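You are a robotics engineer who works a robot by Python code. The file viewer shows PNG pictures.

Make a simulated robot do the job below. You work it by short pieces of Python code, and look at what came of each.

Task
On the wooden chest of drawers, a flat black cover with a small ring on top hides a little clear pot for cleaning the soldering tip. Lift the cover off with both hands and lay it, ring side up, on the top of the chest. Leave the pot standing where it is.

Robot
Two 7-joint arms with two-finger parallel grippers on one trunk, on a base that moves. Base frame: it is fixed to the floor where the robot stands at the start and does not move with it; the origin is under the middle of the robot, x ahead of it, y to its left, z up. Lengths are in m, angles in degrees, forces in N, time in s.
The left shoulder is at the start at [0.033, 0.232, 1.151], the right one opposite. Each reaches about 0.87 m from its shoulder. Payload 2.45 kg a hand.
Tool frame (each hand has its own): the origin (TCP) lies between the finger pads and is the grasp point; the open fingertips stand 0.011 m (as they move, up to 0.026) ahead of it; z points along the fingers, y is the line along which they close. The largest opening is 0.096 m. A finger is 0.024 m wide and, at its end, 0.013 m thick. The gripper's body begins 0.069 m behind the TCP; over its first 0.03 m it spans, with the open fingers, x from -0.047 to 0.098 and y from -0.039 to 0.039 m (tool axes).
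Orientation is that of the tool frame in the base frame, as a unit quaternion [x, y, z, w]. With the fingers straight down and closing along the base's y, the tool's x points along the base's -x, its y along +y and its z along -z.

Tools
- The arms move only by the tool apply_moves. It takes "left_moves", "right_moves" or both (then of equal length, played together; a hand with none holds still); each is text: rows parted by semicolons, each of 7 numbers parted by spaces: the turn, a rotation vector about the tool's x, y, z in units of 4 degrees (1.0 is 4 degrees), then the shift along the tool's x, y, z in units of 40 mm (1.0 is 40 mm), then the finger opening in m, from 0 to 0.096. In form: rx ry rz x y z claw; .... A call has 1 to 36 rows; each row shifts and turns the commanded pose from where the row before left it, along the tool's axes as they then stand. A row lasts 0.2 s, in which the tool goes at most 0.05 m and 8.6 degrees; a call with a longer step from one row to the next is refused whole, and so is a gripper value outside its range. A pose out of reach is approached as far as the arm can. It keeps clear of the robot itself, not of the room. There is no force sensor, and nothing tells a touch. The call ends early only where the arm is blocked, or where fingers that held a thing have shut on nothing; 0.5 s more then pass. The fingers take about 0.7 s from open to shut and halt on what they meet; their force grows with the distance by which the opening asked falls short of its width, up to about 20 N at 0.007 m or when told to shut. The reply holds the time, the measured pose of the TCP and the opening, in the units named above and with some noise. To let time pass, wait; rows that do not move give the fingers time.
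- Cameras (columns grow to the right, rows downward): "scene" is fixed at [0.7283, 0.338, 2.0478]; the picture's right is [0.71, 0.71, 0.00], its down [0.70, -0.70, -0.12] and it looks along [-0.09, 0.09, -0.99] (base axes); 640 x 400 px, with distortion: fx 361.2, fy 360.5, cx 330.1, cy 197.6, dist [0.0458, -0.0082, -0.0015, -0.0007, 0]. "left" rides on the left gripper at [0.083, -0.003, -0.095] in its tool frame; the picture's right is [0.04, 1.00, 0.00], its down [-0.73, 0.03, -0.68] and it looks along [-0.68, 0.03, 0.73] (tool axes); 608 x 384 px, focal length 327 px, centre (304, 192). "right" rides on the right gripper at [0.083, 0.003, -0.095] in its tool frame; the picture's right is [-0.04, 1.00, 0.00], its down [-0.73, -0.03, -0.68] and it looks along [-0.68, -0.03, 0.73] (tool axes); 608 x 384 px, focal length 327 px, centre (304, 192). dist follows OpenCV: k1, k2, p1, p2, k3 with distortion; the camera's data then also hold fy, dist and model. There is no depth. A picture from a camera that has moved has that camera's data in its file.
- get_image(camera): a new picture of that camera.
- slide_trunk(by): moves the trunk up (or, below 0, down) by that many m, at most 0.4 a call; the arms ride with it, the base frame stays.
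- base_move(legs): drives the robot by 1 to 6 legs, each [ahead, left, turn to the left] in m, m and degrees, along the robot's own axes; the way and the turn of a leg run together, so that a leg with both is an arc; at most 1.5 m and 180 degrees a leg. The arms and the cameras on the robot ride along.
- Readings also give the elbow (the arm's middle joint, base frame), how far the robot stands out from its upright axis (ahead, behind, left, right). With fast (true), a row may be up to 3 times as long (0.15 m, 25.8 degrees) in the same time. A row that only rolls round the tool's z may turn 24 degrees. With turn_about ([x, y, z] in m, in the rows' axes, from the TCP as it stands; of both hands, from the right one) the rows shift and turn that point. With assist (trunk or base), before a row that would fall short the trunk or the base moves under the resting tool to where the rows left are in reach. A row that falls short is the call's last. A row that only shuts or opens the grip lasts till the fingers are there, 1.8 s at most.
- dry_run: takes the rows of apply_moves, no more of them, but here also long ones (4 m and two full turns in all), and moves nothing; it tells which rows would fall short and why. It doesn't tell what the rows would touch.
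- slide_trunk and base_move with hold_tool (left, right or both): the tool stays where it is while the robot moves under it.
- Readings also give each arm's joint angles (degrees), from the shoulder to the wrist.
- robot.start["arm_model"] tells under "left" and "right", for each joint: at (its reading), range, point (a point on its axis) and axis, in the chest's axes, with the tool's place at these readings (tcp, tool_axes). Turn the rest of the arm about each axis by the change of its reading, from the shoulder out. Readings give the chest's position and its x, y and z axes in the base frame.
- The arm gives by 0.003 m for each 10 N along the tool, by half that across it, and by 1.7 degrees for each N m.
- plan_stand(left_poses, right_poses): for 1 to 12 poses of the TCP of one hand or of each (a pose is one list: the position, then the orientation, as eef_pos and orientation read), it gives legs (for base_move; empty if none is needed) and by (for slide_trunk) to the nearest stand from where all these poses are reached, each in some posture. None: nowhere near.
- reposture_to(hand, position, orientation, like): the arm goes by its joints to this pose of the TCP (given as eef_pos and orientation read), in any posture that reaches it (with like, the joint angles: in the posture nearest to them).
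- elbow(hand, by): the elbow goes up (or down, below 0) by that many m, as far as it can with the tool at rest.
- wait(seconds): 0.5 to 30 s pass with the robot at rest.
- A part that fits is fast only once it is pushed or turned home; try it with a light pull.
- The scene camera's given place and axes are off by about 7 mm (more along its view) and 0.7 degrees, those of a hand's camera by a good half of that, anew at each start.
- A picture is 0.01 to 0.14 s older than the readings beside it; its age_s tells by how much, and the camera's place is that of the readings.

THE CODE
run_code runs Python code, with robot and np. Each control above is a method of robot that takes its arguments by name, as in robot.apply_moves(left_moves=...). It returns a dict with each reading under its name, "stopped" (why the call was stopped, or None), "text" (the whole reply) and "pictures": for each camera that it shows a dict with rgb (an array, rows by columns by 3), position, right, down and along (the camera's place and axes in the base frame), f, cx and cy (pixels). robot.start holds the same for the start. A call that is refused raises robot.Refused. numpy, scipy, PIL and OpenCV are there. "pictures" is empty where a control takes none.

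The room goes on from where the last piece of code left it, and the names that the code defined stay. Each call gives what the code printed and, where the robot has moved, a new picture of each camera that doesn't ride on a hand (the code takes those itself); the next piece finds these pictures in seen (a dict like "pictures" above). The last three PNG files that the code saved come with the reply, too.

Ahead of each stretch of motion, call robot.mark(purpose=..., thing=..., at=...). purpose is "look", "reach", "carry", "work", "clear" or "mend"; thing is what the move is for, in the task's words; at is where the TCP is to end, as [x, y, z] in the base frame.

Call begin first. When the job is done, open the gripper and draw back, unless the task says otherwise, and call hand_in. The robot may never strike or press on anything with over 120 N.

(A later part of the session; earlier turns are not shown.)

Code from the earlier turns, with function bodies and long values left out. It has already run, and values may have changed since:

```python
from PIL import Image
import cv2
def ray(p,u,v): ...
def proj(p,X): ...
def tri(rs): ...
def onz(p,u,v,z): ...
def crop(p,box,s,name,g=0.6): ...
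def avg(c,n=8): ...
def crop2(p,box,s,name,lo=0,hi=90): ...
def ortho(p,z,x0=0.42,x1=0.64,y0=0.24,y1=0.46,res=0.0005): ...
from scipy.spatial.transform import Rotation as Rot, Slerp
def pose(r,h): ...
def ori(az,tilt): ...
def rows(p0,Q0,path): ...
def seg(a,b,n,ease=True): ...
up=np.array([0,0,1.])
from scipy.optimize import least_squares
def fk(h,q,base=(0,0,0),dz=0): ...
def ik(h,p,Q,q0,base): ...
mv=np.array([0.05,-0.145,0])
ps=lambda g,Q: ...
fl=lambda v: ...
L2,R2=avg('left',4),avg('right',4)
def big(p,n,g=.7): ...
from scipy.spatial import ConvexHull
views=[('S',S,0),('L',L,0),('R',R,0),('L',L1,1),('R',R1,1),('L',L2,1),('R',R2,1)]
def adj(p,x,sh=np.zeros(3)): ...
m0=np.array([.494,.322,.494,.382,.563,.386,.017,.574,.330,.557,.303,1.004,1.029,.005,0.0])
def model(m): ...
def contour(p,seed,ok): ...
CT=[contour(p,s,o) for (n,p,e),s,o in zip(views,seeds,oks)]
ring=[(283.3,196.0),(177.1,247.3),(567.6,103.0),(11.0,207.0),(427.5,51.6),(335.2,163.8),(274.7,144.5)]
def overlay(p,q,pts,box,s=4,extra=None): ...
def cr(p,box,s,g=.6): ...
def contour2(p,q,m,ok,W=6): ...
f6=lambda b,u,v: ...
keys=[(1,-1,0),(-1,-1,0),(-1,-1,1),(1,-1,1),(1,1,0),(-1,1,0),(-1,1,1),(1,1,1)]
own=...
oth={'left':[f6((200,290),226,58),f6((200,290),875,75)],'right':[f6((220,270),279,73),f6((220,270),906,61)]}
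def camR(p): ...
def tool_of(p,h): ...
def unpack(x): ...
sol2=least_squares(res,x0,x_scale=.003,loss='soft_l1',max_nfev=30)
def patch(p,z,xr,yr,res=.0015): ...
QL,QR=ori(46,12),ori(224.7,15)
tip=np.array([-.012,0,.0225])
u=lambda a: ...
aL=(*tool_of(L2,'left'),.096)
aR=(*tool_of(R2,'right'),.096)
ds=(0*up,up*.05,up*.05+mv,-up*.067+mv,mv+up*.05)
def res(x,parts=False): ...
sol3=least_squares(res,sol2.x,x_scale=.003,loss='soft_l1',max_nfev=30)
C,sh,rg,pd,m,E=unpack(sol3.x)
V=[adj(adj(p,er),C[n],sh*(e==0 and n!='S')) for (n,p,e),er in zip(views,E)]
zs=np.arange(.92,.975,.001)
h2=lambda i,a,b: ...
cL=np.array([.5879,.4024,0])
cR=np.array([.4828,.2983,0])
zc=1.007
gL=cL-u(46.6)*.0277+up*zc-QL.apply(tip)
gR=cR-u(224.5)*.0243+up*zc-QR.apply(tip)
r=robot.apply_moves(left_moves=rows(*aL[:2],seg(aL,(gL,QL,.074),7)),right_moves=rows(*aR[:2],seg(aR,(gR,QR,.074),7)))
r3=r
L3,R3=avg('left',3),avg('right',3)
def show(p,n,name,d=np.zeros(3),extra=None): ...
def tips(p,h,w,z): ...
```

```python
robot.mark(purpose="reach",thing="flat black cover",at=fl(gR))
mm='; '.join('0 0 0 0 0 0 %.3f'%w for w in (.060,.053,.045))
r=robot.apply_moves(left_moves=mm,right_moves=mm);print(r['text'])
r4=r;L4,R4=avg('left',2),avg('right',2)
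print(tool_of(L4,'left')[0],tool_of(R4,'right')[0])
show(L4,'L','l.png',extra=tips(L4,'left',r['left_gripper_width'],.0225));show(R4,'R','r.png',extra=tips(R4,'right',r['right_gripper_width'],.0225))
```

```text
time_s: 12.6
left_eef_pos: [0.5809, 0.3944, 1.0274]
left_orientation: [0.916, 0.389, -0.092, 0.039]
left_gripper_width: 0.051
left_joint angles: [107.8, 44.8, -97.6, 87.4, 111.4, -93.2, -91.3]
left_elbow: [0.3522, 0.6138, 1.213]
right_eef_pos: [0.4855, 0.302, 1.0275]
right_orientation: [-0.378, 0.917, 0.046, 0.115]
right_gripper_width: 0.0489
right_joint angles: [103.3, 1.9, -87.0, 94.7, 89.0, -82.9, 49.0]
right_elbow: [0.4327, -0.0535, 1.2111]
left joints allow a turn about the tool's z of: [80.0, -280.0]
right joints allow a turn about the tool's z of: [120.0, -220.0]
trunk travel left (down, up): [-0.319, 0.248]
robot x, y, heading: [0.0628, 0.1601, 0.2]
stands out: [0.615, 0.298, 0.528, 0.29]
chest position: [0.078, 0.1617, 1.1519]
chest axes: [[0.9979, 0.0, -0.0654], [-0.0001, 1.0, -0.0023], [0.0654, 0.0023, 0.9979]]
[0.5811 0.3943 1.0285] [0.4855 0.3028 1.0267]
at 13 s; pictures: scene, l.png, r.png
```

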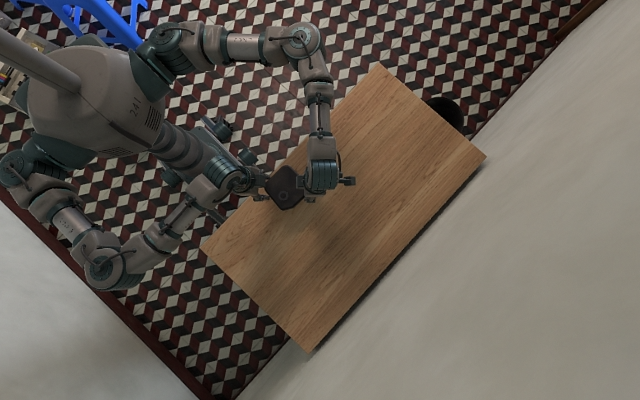

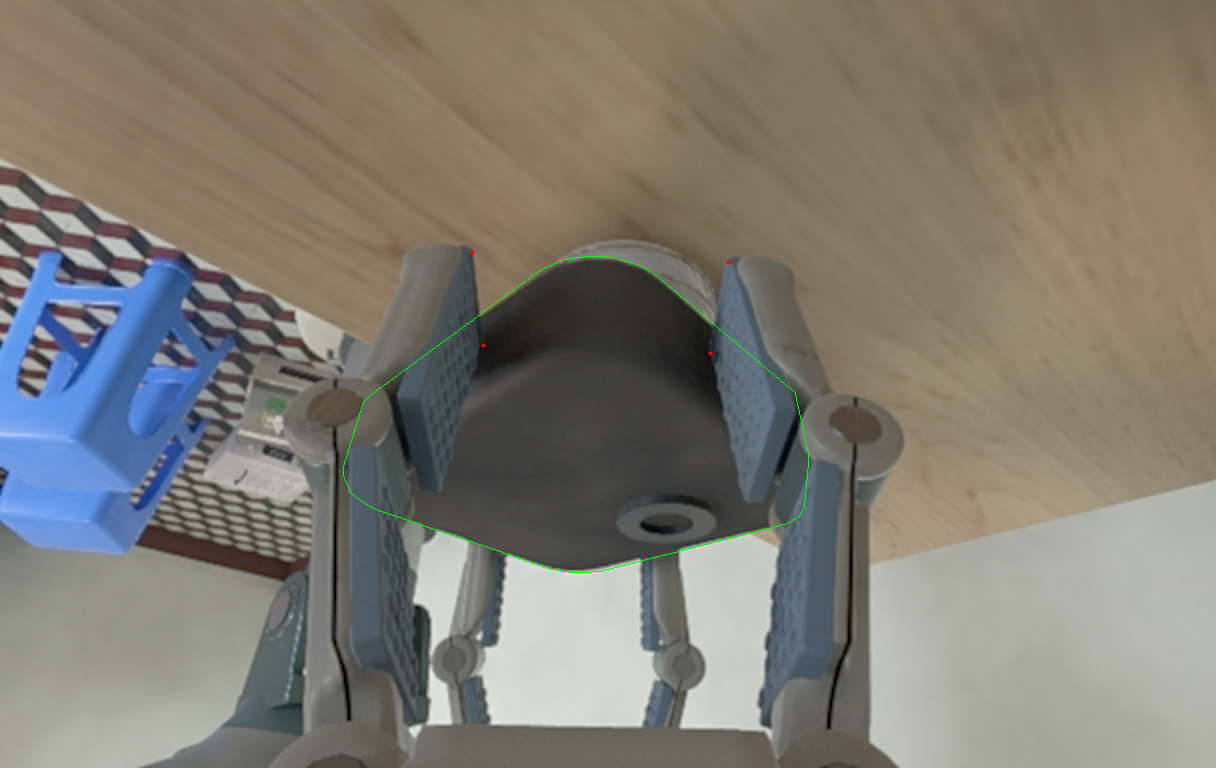

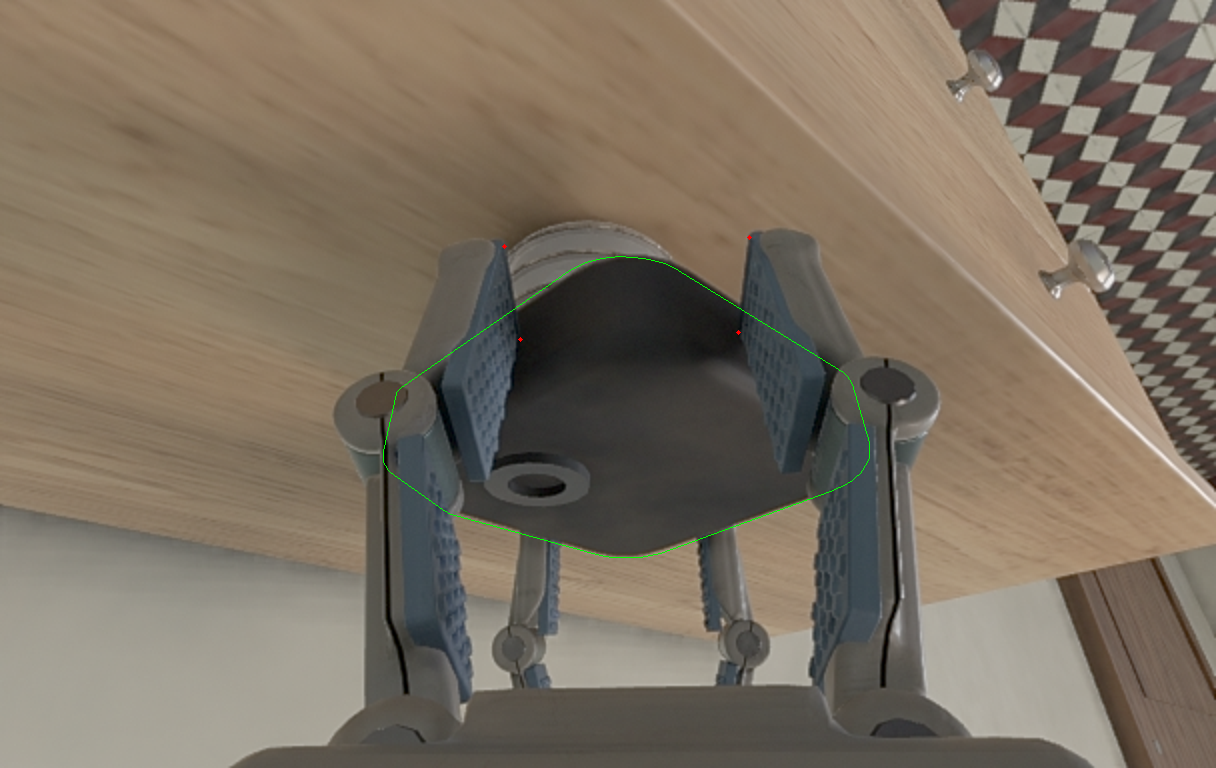

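```python
QLc=Rot.concatenate([pose(r3,'left')[1],tool_of(L3,'left')[1]]).mean();QRc=Rot.concatenate([pose(r3,'right')[1],tool_of(R3,'right')[1]]).mean()
Z=np.zeros(3)
def both(ds,w): return dict(left_moves=rows(Z,QLc,[(d,QLc,w) for d in ds]),right_moves=rows(Z,QRc,[(d,QRc,w) for d in ds]))
robot.mark(purpose="carry",thing="flat black cover",at=fl(gR+up*.05))
r=robot.apply_moves(**both([up*z for z in (.003,.009,.018,.029,.039,.046,.05)],.042));print(r['text'])
r5=r;L5,R5=avg('left',3),avg('right',3)
print(tool_of(L5,'left')[0],tool_of(R5,'right')[0])
show(L5,'L','l.png',up*.05);show(R5,'R','r.png',up*.05)
```

```text
time_s: 14.4
left_eef_pos: [0.581, 0.3951, 1.0779]
left_orientation: [0.916, 0.391, -0.089, 0.039]
left_gripper_width: 0.0486
left_joint angles: [111.3, 43.6, -94.8, 84.7, 113.2, -98.8, -90.7]
left_elbow: [0.3494, 0.6064, 1.2304]
right_eef_pos: [0.4835, 0.3009, 1.0753]
right_orientation: [-0.378, 0.917, 0.047, 0.116]
right_gripper_width: 0.0463
right_joint angles: [106.9, 1.6, -82.8, 92.4, 92.9, -87.0, 47.3]
right_elbow: [0.4277, -0.0516, 1.2333]
left joints allow a turn about the tool's z of: [80.0, -280.0]
right joints allow a turn about the tool's z of: [160.0, -210.0]
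trunk travel left (down, up): [-0.319, 0.248]
robot x, y, heading: [0.0628, 0.1601, 0.2]
stands out: [0.615, 0.298, 0.521, 0.289]
chest position: [0.0782, 0.1617, 1.1519]
chest axes: [[0.9978, 0.0, -0.0656], [-0.0001, 1.0, -0.0023], [0.0656, 0.0023, 0.9978]]
[0.5817 0.3944 1.0787] [0.484  0.3013 1.0774]
at 14 s; pictures: scene, l.png, r.png
```

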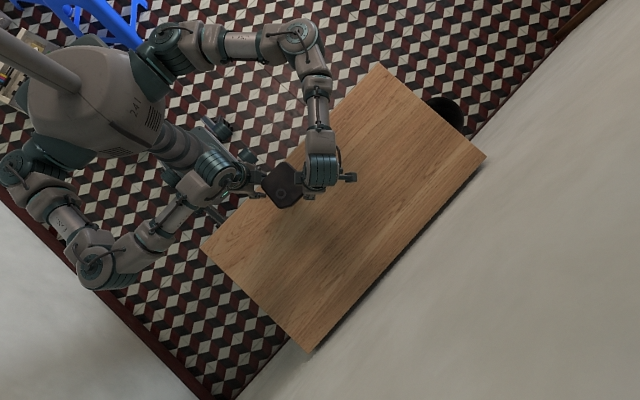

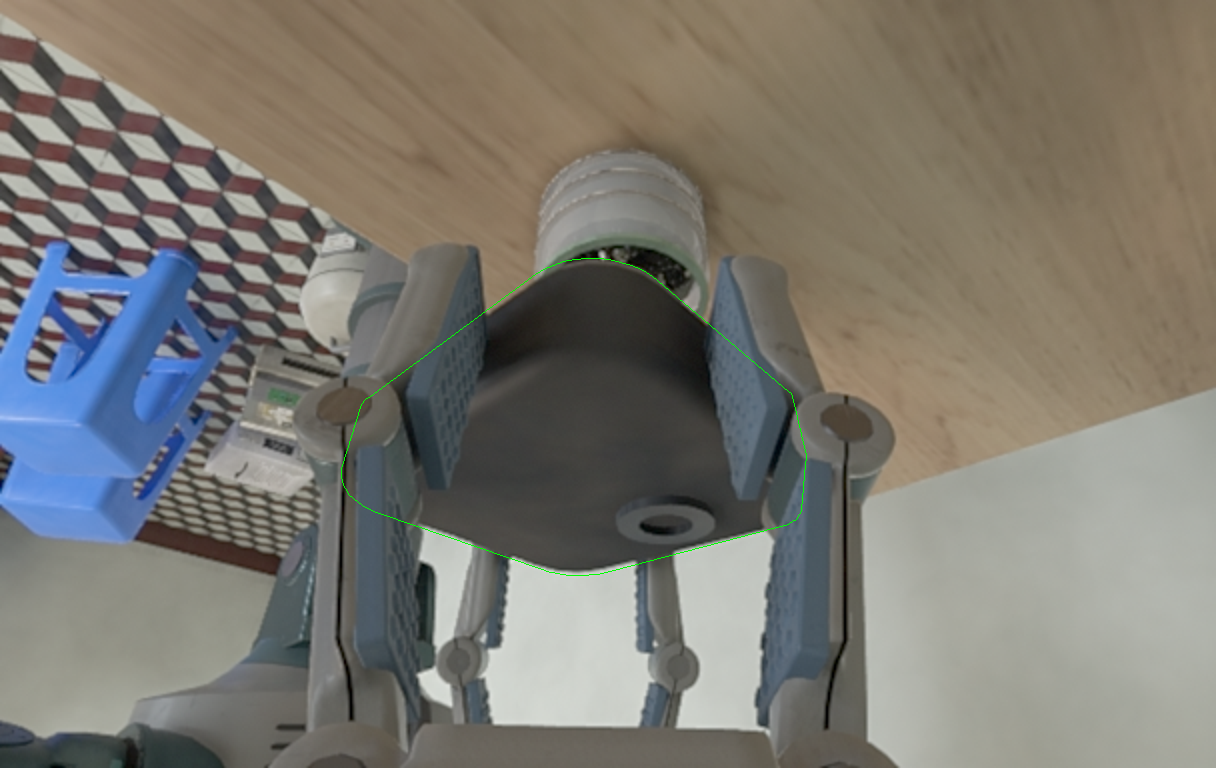

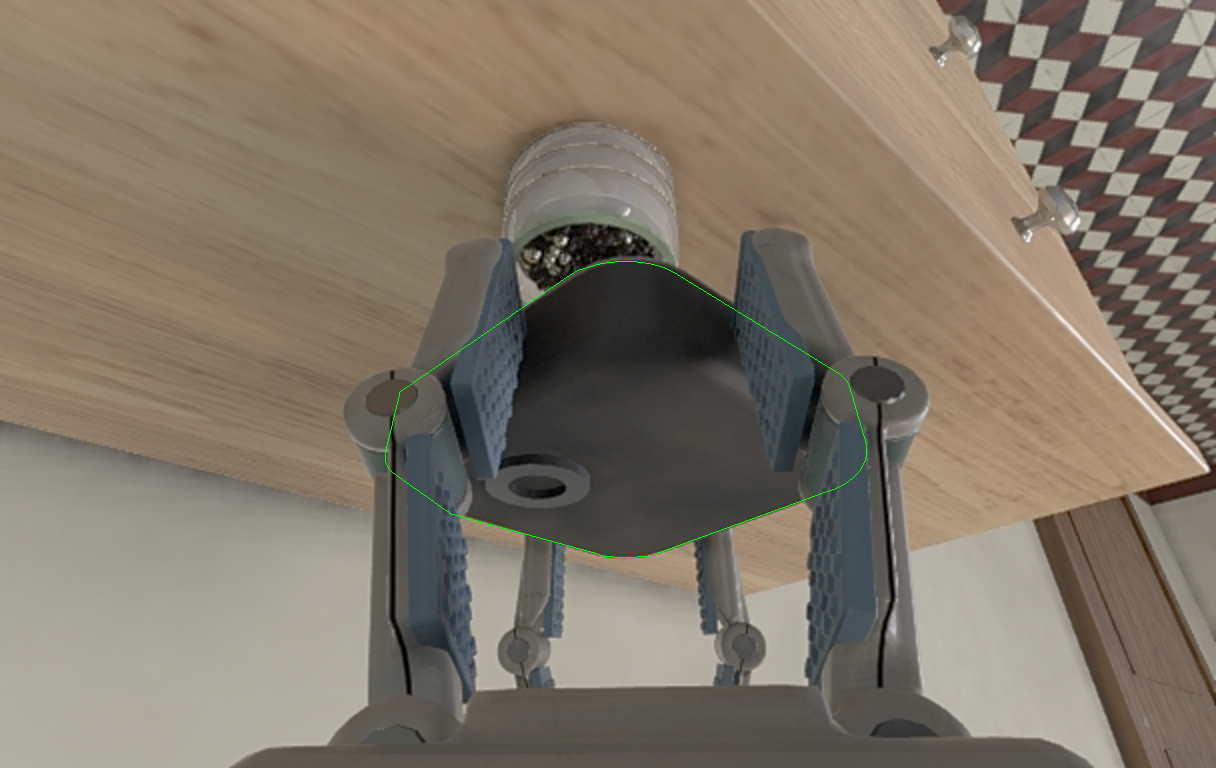

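```python
qL5,qR5=adj(L5,C['L']),adj(R5,C['R'])
a=onz(qL5,622/2,149/2,.948);b=onz(qR5,590/2,122/2,.948);print('pot',a,b,(a+b)/2,np.linalg.norm(a-b))
for z in (.99,.998,1.006): a=onz(qL5,624/2,236/2,z);b=onz(qR5,590/2,214/2,z);print(z,(a+b)/2,np.linalg.norm(a-b))
sm=lambda s:(lambda t:3*t*t-2*t**3)(np.clip(s,0,1))
N=17
ds=[mv*sm(i/12)-up*.092*sm((i-5)/12) for i in range(1,N+1)]
print(np.array(ds))
mvv=both(ds,.042);d=robot.dry_run(**mvv);print(d['text'])
if 'fall short' not in d['text']:
    robot.mark(purpose="carry",thing="flat black cover",at=fl(gR+mv-up*.05))
    r=robot.apply_moves(**mvv);print(r['text'])
    r6=r;L6,R6=avg('left',3),avg('right',3)
    print(tool_of(L6,'left')[0],tool_of(R6,'right')[0])
    show(L6,'L','l.png',mv-up*.042);show(R6,'R','r.png',mv-up*.042)
```

```text
pot [0.5589 0.3591 0.948 ] [0.5207 0.3224 0.948 ] [0.5398 0.3407 0.948 ] 0.05297848882784943
0.99 [0.5401 0.3407 0.99  ] 0.04686867861631946
0.998 [0.5396 0.341  0.998 ] 0.06132039294756815
1.006 [0.5391 0.3414 1.006 ] 0.07577665483819056
[[ 0.001  -0.0029  0.    ]
 [ 0.0037 -0.0107  0.    ]
 [ 0.0078 -0.0227  0.    ]
 [ 0.013  -0.0376  0.    ]
 [ 0.0188 -0.0545  0.    ]
 [ 0.025  -0.0725 -0.0018]
 [ 0.0312 -0.0905 -0.0068]
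 [ 0.037  -0.1074 -0.0144]
 [ 0.0422 -0.1223 -0.0239]
 [ 0.0463 -0.1343 -0.0346]
 [ 0.049  -0.1421 -0.046 ]
 [ 0.05   -0.145  -0.0574]
 [ 0.05   -0.145  -0.0681]
 [ 0.05   -0.145  -0.0776]
 [ 0.05   -0.145  -0.0852]
 [ 0.05   -0.145  -0.0902]
 [ 0.05   -0.145  -0.092 ]]
every row is in reach
time_s: 18.2
left_eef_pos: [0.6352, 0.2496, 0.9843]
left_orientation: [0.916, 0.389, -0.089, 0.038]
left_gripper_width: 0.0479
left_joint angles: [102.1, 22.0, -97.8, 70.2, 110.0, -87.6, -86.9]
left_elbow: [0.4158, 0.4945, 1.195]
right_eef_pos: [0.5351, 0.1555, 0.9843]
right_orientation: [-0.38, 0.917, 0.046, 0.114]
right_gripper_width: 0.0453
right_joint angles: [97.5, 24.7, -88.5, 106.1, 85.5, -80.6, 37.1]
right_elbow: [0.4143, -0.1898, 1.175]
left joints allow a turn about the tool's z of: [80.0, -280.0]
right joints allow a turn about the tool's z of: [130.0, -200.0]
trunk travel left (down, up): [-0.319, 0.248]
robot x, y, heading: [0.0628, 0.1601, 0.2]
stands out: [0.667, 0.296, 0.408, 0.406]
chest position: [0.0792, 0.1602, 1.1508]
chest axes: [[0.9978, 0.0001, -0.0664], [-0.0001, 1.0, -0.0003], [0.0664, 0.0003, 0.9978]]
[0.6324 0.2498 0.9848] [0.5356 0.156  0.9845]
at 18 s; pictures: scene, l.png, r.png
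```

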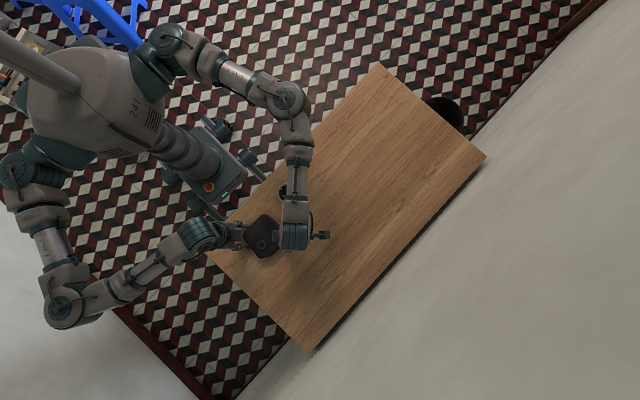

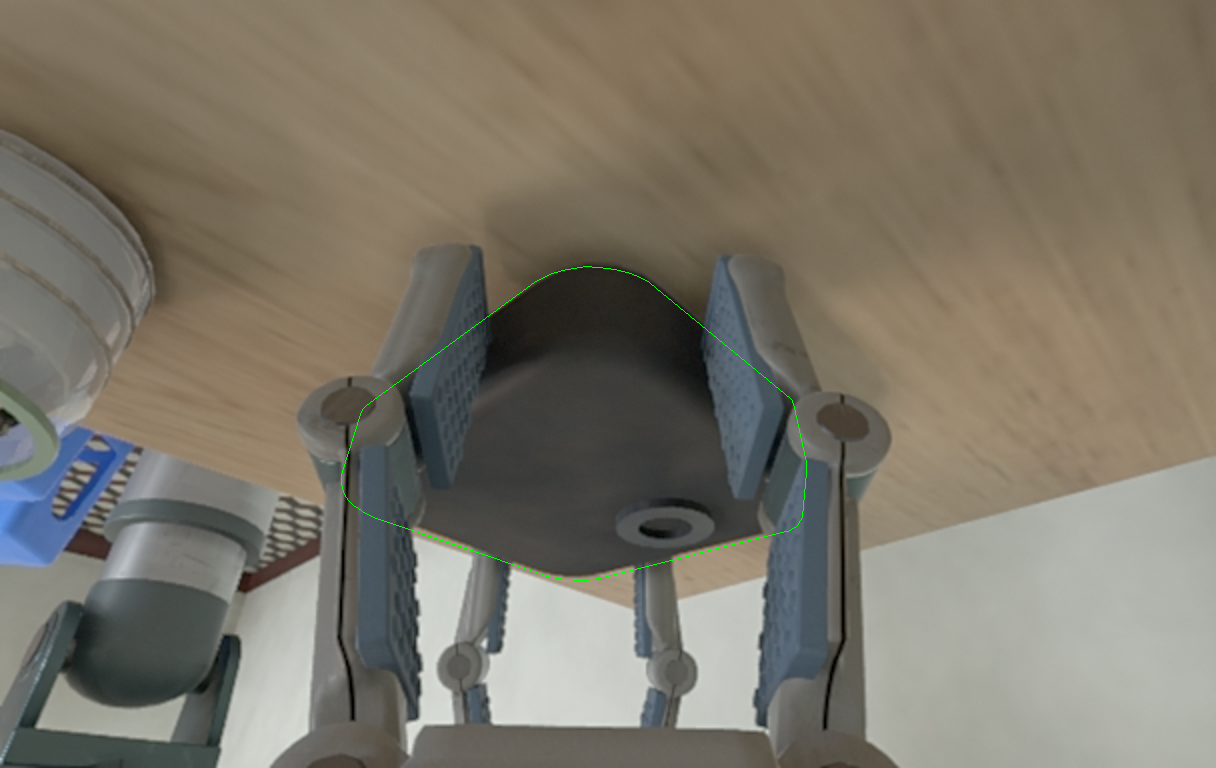

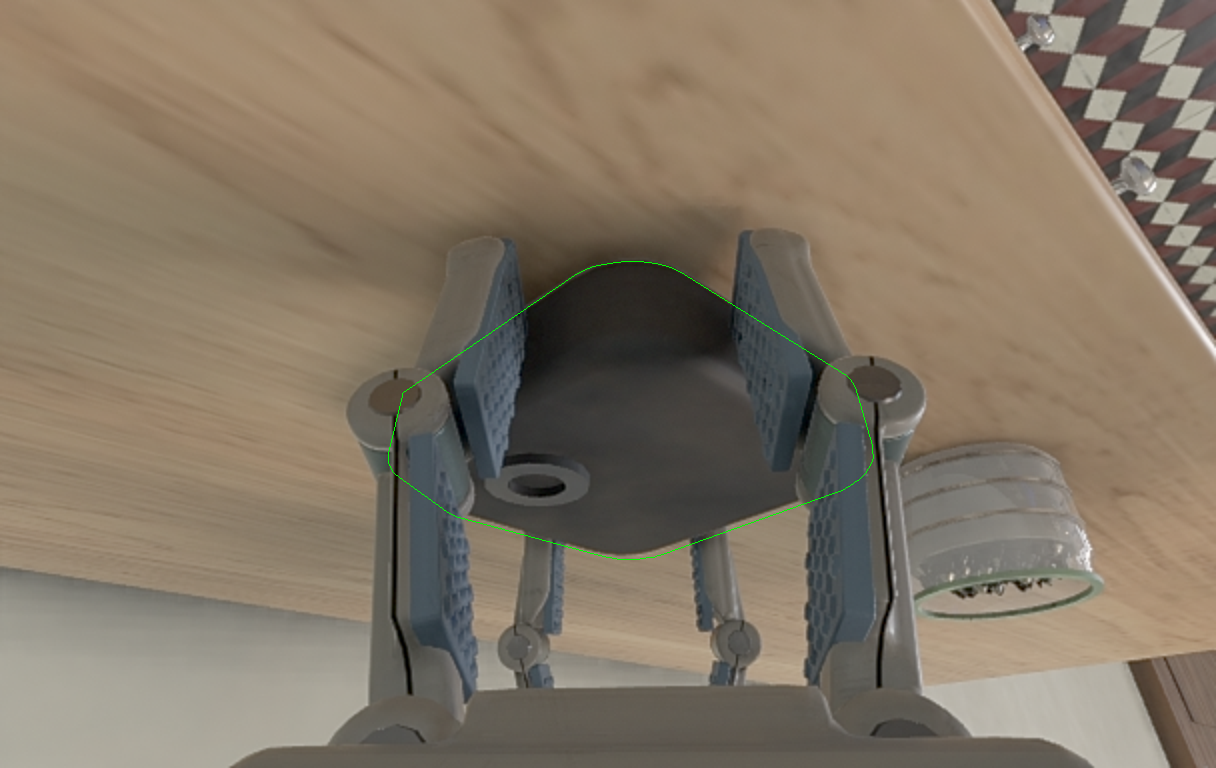

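```python
robot.mark(purpose="carry",thing="flat black cover",at=[.5355,.156,.977])
r=robot.apply_moves(**both([-up*z for z in (.003,.0058,.0075)],.042));print(r['text'])
r7=r;L7,R7=avg('left',3),avg('right',3)
print(tool_of(L7,'left')[0],tool_of(R7,'right')[0])
qR7=adj(R7,C['R'])
for q,xr,yr in ((V[2],(.48,.54),(.08,.125)),(V[4],(.52,.58),(.07,.115))):
    sc=[(patch(q,z,xr,yr)*patch(qR7,z,xr,yr)).mean() for z in zs];print(round(zs[np.argmax(sc)],4),round(max(sc),2))
big(L7,'l.png',.6);big(R7,'r.png',.6)
```

```text
time_s: 19.3
left_eef_pos: [0.6322, 0.2519, 0.9827]
left_orientation: [0.916, 0.389, -0.09, 0.043]
left_gripper_width: 0.0479
left_joint angles: [101.6, 22.0, -97.6, 69.7, 109.8, -87.4, -87.4]
left_elbow: [0.4184, 0.4954, 1.192]
right_eef_pos: [0.5348, 0.1554, 0.9808]
right_orientation: [-0.379, 0.916, 0.047, 0.12]
right_gripper_width: 0.045
right_joint angles: [96.9, 25.0, -88.6, 106.3, 84.6, -80.0, 37.2]
right_elbow: [0.4145, -0.1904, 1.1719]
left joints allow a turn about the tool's z of: [80.0, -280.0]
right joints allow a turn about the tool's z of: [140.0, -200.0]
trunk travel left (down, up): [-0.319, 0.248]
robot x, y, heading: [0.0628, 0.1602, 0.2]
stands out: [0.667, 0.297, 0.407, 0.408]
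chest position: [0.0765, 0.1584, 1.1499]
chest axes: [[0.998, 0.0002, -0.064], [-0.0002, 1.0, -0.0002], [0.064, 0.0002, 0.998]]
[0.6333 0.2514 0.9834] [0.5347 0.1558 0.9812]
0.932 0.05
0.927 0.11
at 19 s; pictures: scene, l.png, r.png
```

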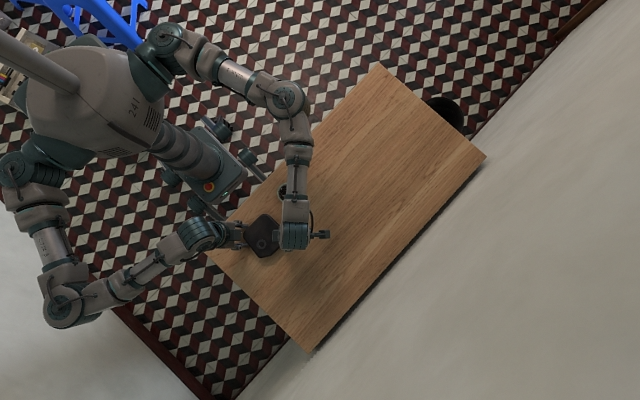

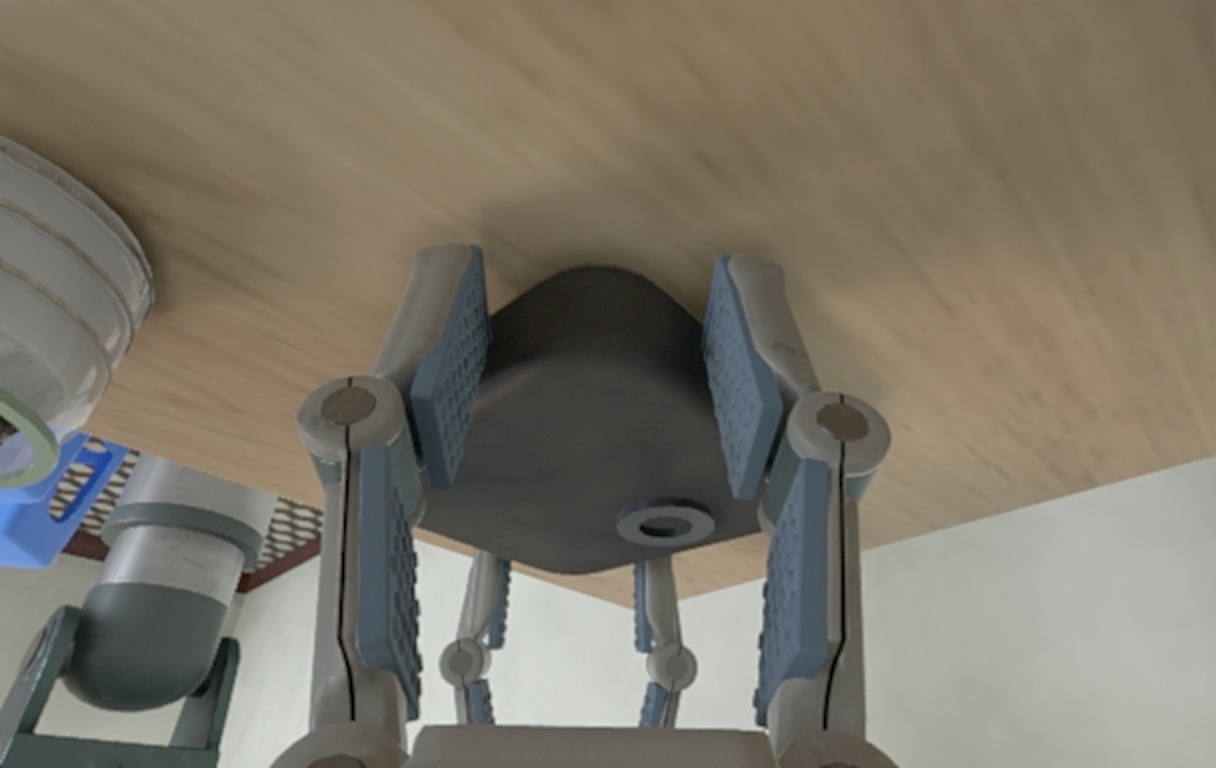

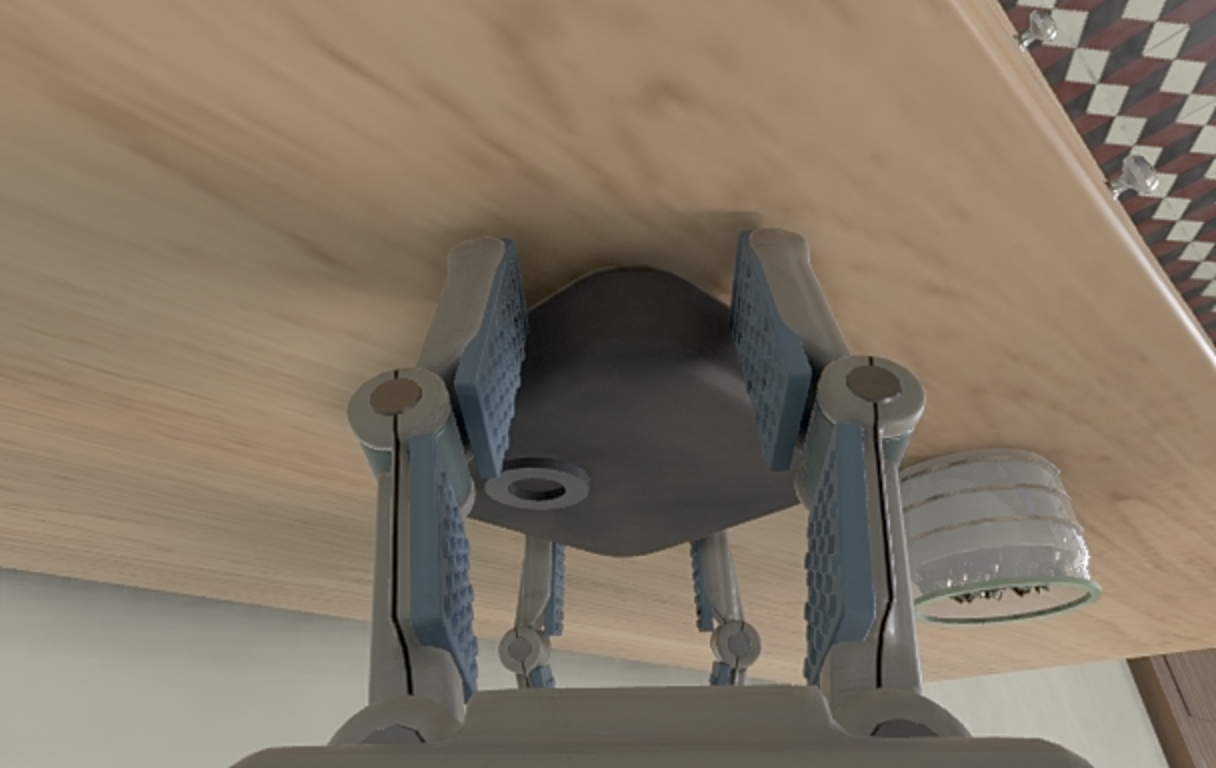

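```python
robot.mark(purpose="clear",thing="flat black cover",at=fl(np.array([.535,.156,.977])+up*.135+[-.06,-.05,0]))
def away(Q,h):
    p=[(up*.002,Q,.056),(up*.004,Q,.068),(up*.005,Q,.076),(up*.007,Q,.08)]
    for i in range(1,9): p.append((up*(.007+.128*sm(i/8))+np.array(h)*sm((i-2)/6),Q,.08))
    return rows(Z,Q,p)
mvv=dict(left_moves=away(QLc,[-.01,.07,0]),right_moves=away(QRc,[-.06,-.05,0]))
d=robot.dry_run(**mvv);print(d['text'])
if 'fall short' not in d['text']:
    r=robot.apply_moves(**mvv);print(r['text'])
    L8,R8=avg('left',3),avg('right',3)
    an=np.linspace(0,2*np.pi,16,endpoint=False);potrim=np.stack([.5396+.0307*np.cos(an),.341+.0307*np.sin(an),np.full(16,.998)],1)
    dd=mv+[.001,0,-.046]
    show(L8,'L','l.png',dd,potrim);show(R8,'R','r.png',dd,potrim)
```

```text
every row is in reach
time_s: 22.9
left_eef_pos: [0.6206, 0.3176, 1.1116]
left_orientation: [0.915, 0.39, -0.094, 0.04]
left_gripper_width: 0.0795
left_joint angles: [112.8, 28.9, -94.6, 69.6, 116.0, -100.5, -90.5]
left_elbow: [0.3904, 0.5326, 1.2572]
right_eef_pos: [0.4778, 0.1085, 1.1105]
right_orientation: [-0.38, 0.916, 0.048, 0.119]
right_gripper_width: 0.0797
right_joint angles: [108.7, 32.8, -78.3, 115.4, 100.5, -90.7, 40.0]
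right_elbow: [0.3846, -0.2351, 1.2353]
left joints allow a turn about the tool's z of: [80.0, -280.0]
right joints allow a turn about the tool's z of: [130.0, -210.0]
trunk travel left (down, up): [-0.319, 0.248]
robot x, y, heading: [0.0628, 0.1601, 0.2]
stands out: [0.654, 0.297, 0.444, 0.461]
chest position: [0.0784, 0.1593, 1.1512]
chest axes: [[0.9979, 0.0001, -0.0655], [-0.0001, 1.0, -0.0004], [0.0655, 0.0004, 0.9979]]
at 23 s; pictures: scene, l.png, r.png
```

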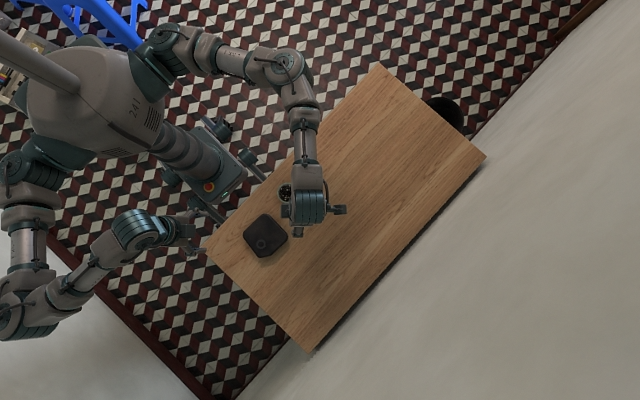

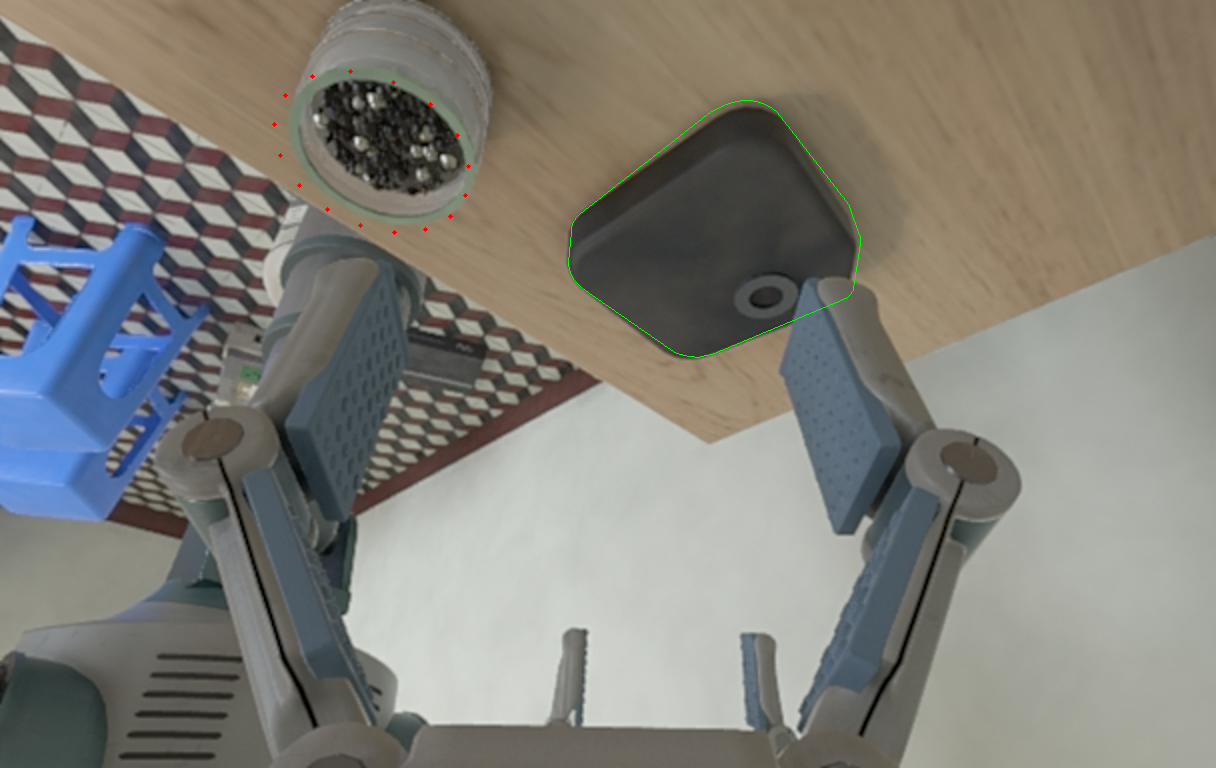

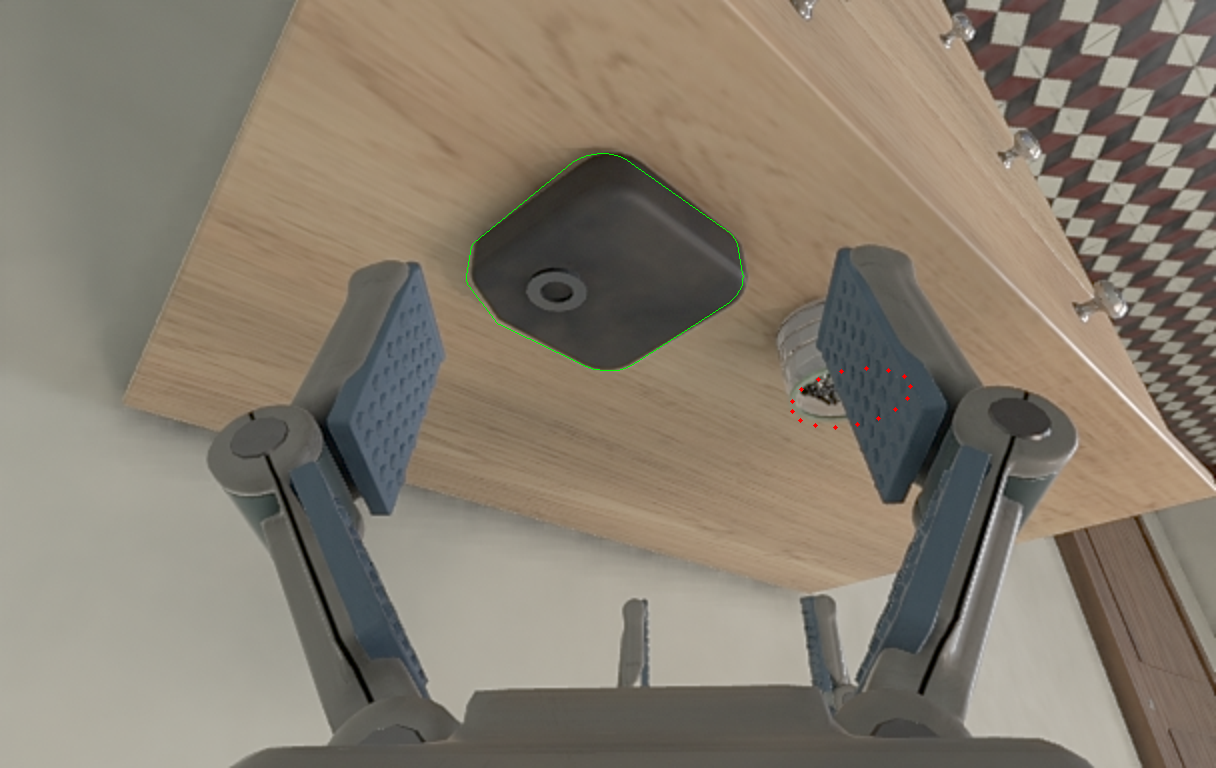

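Request:
hand_in()

```text
Handed in.
```

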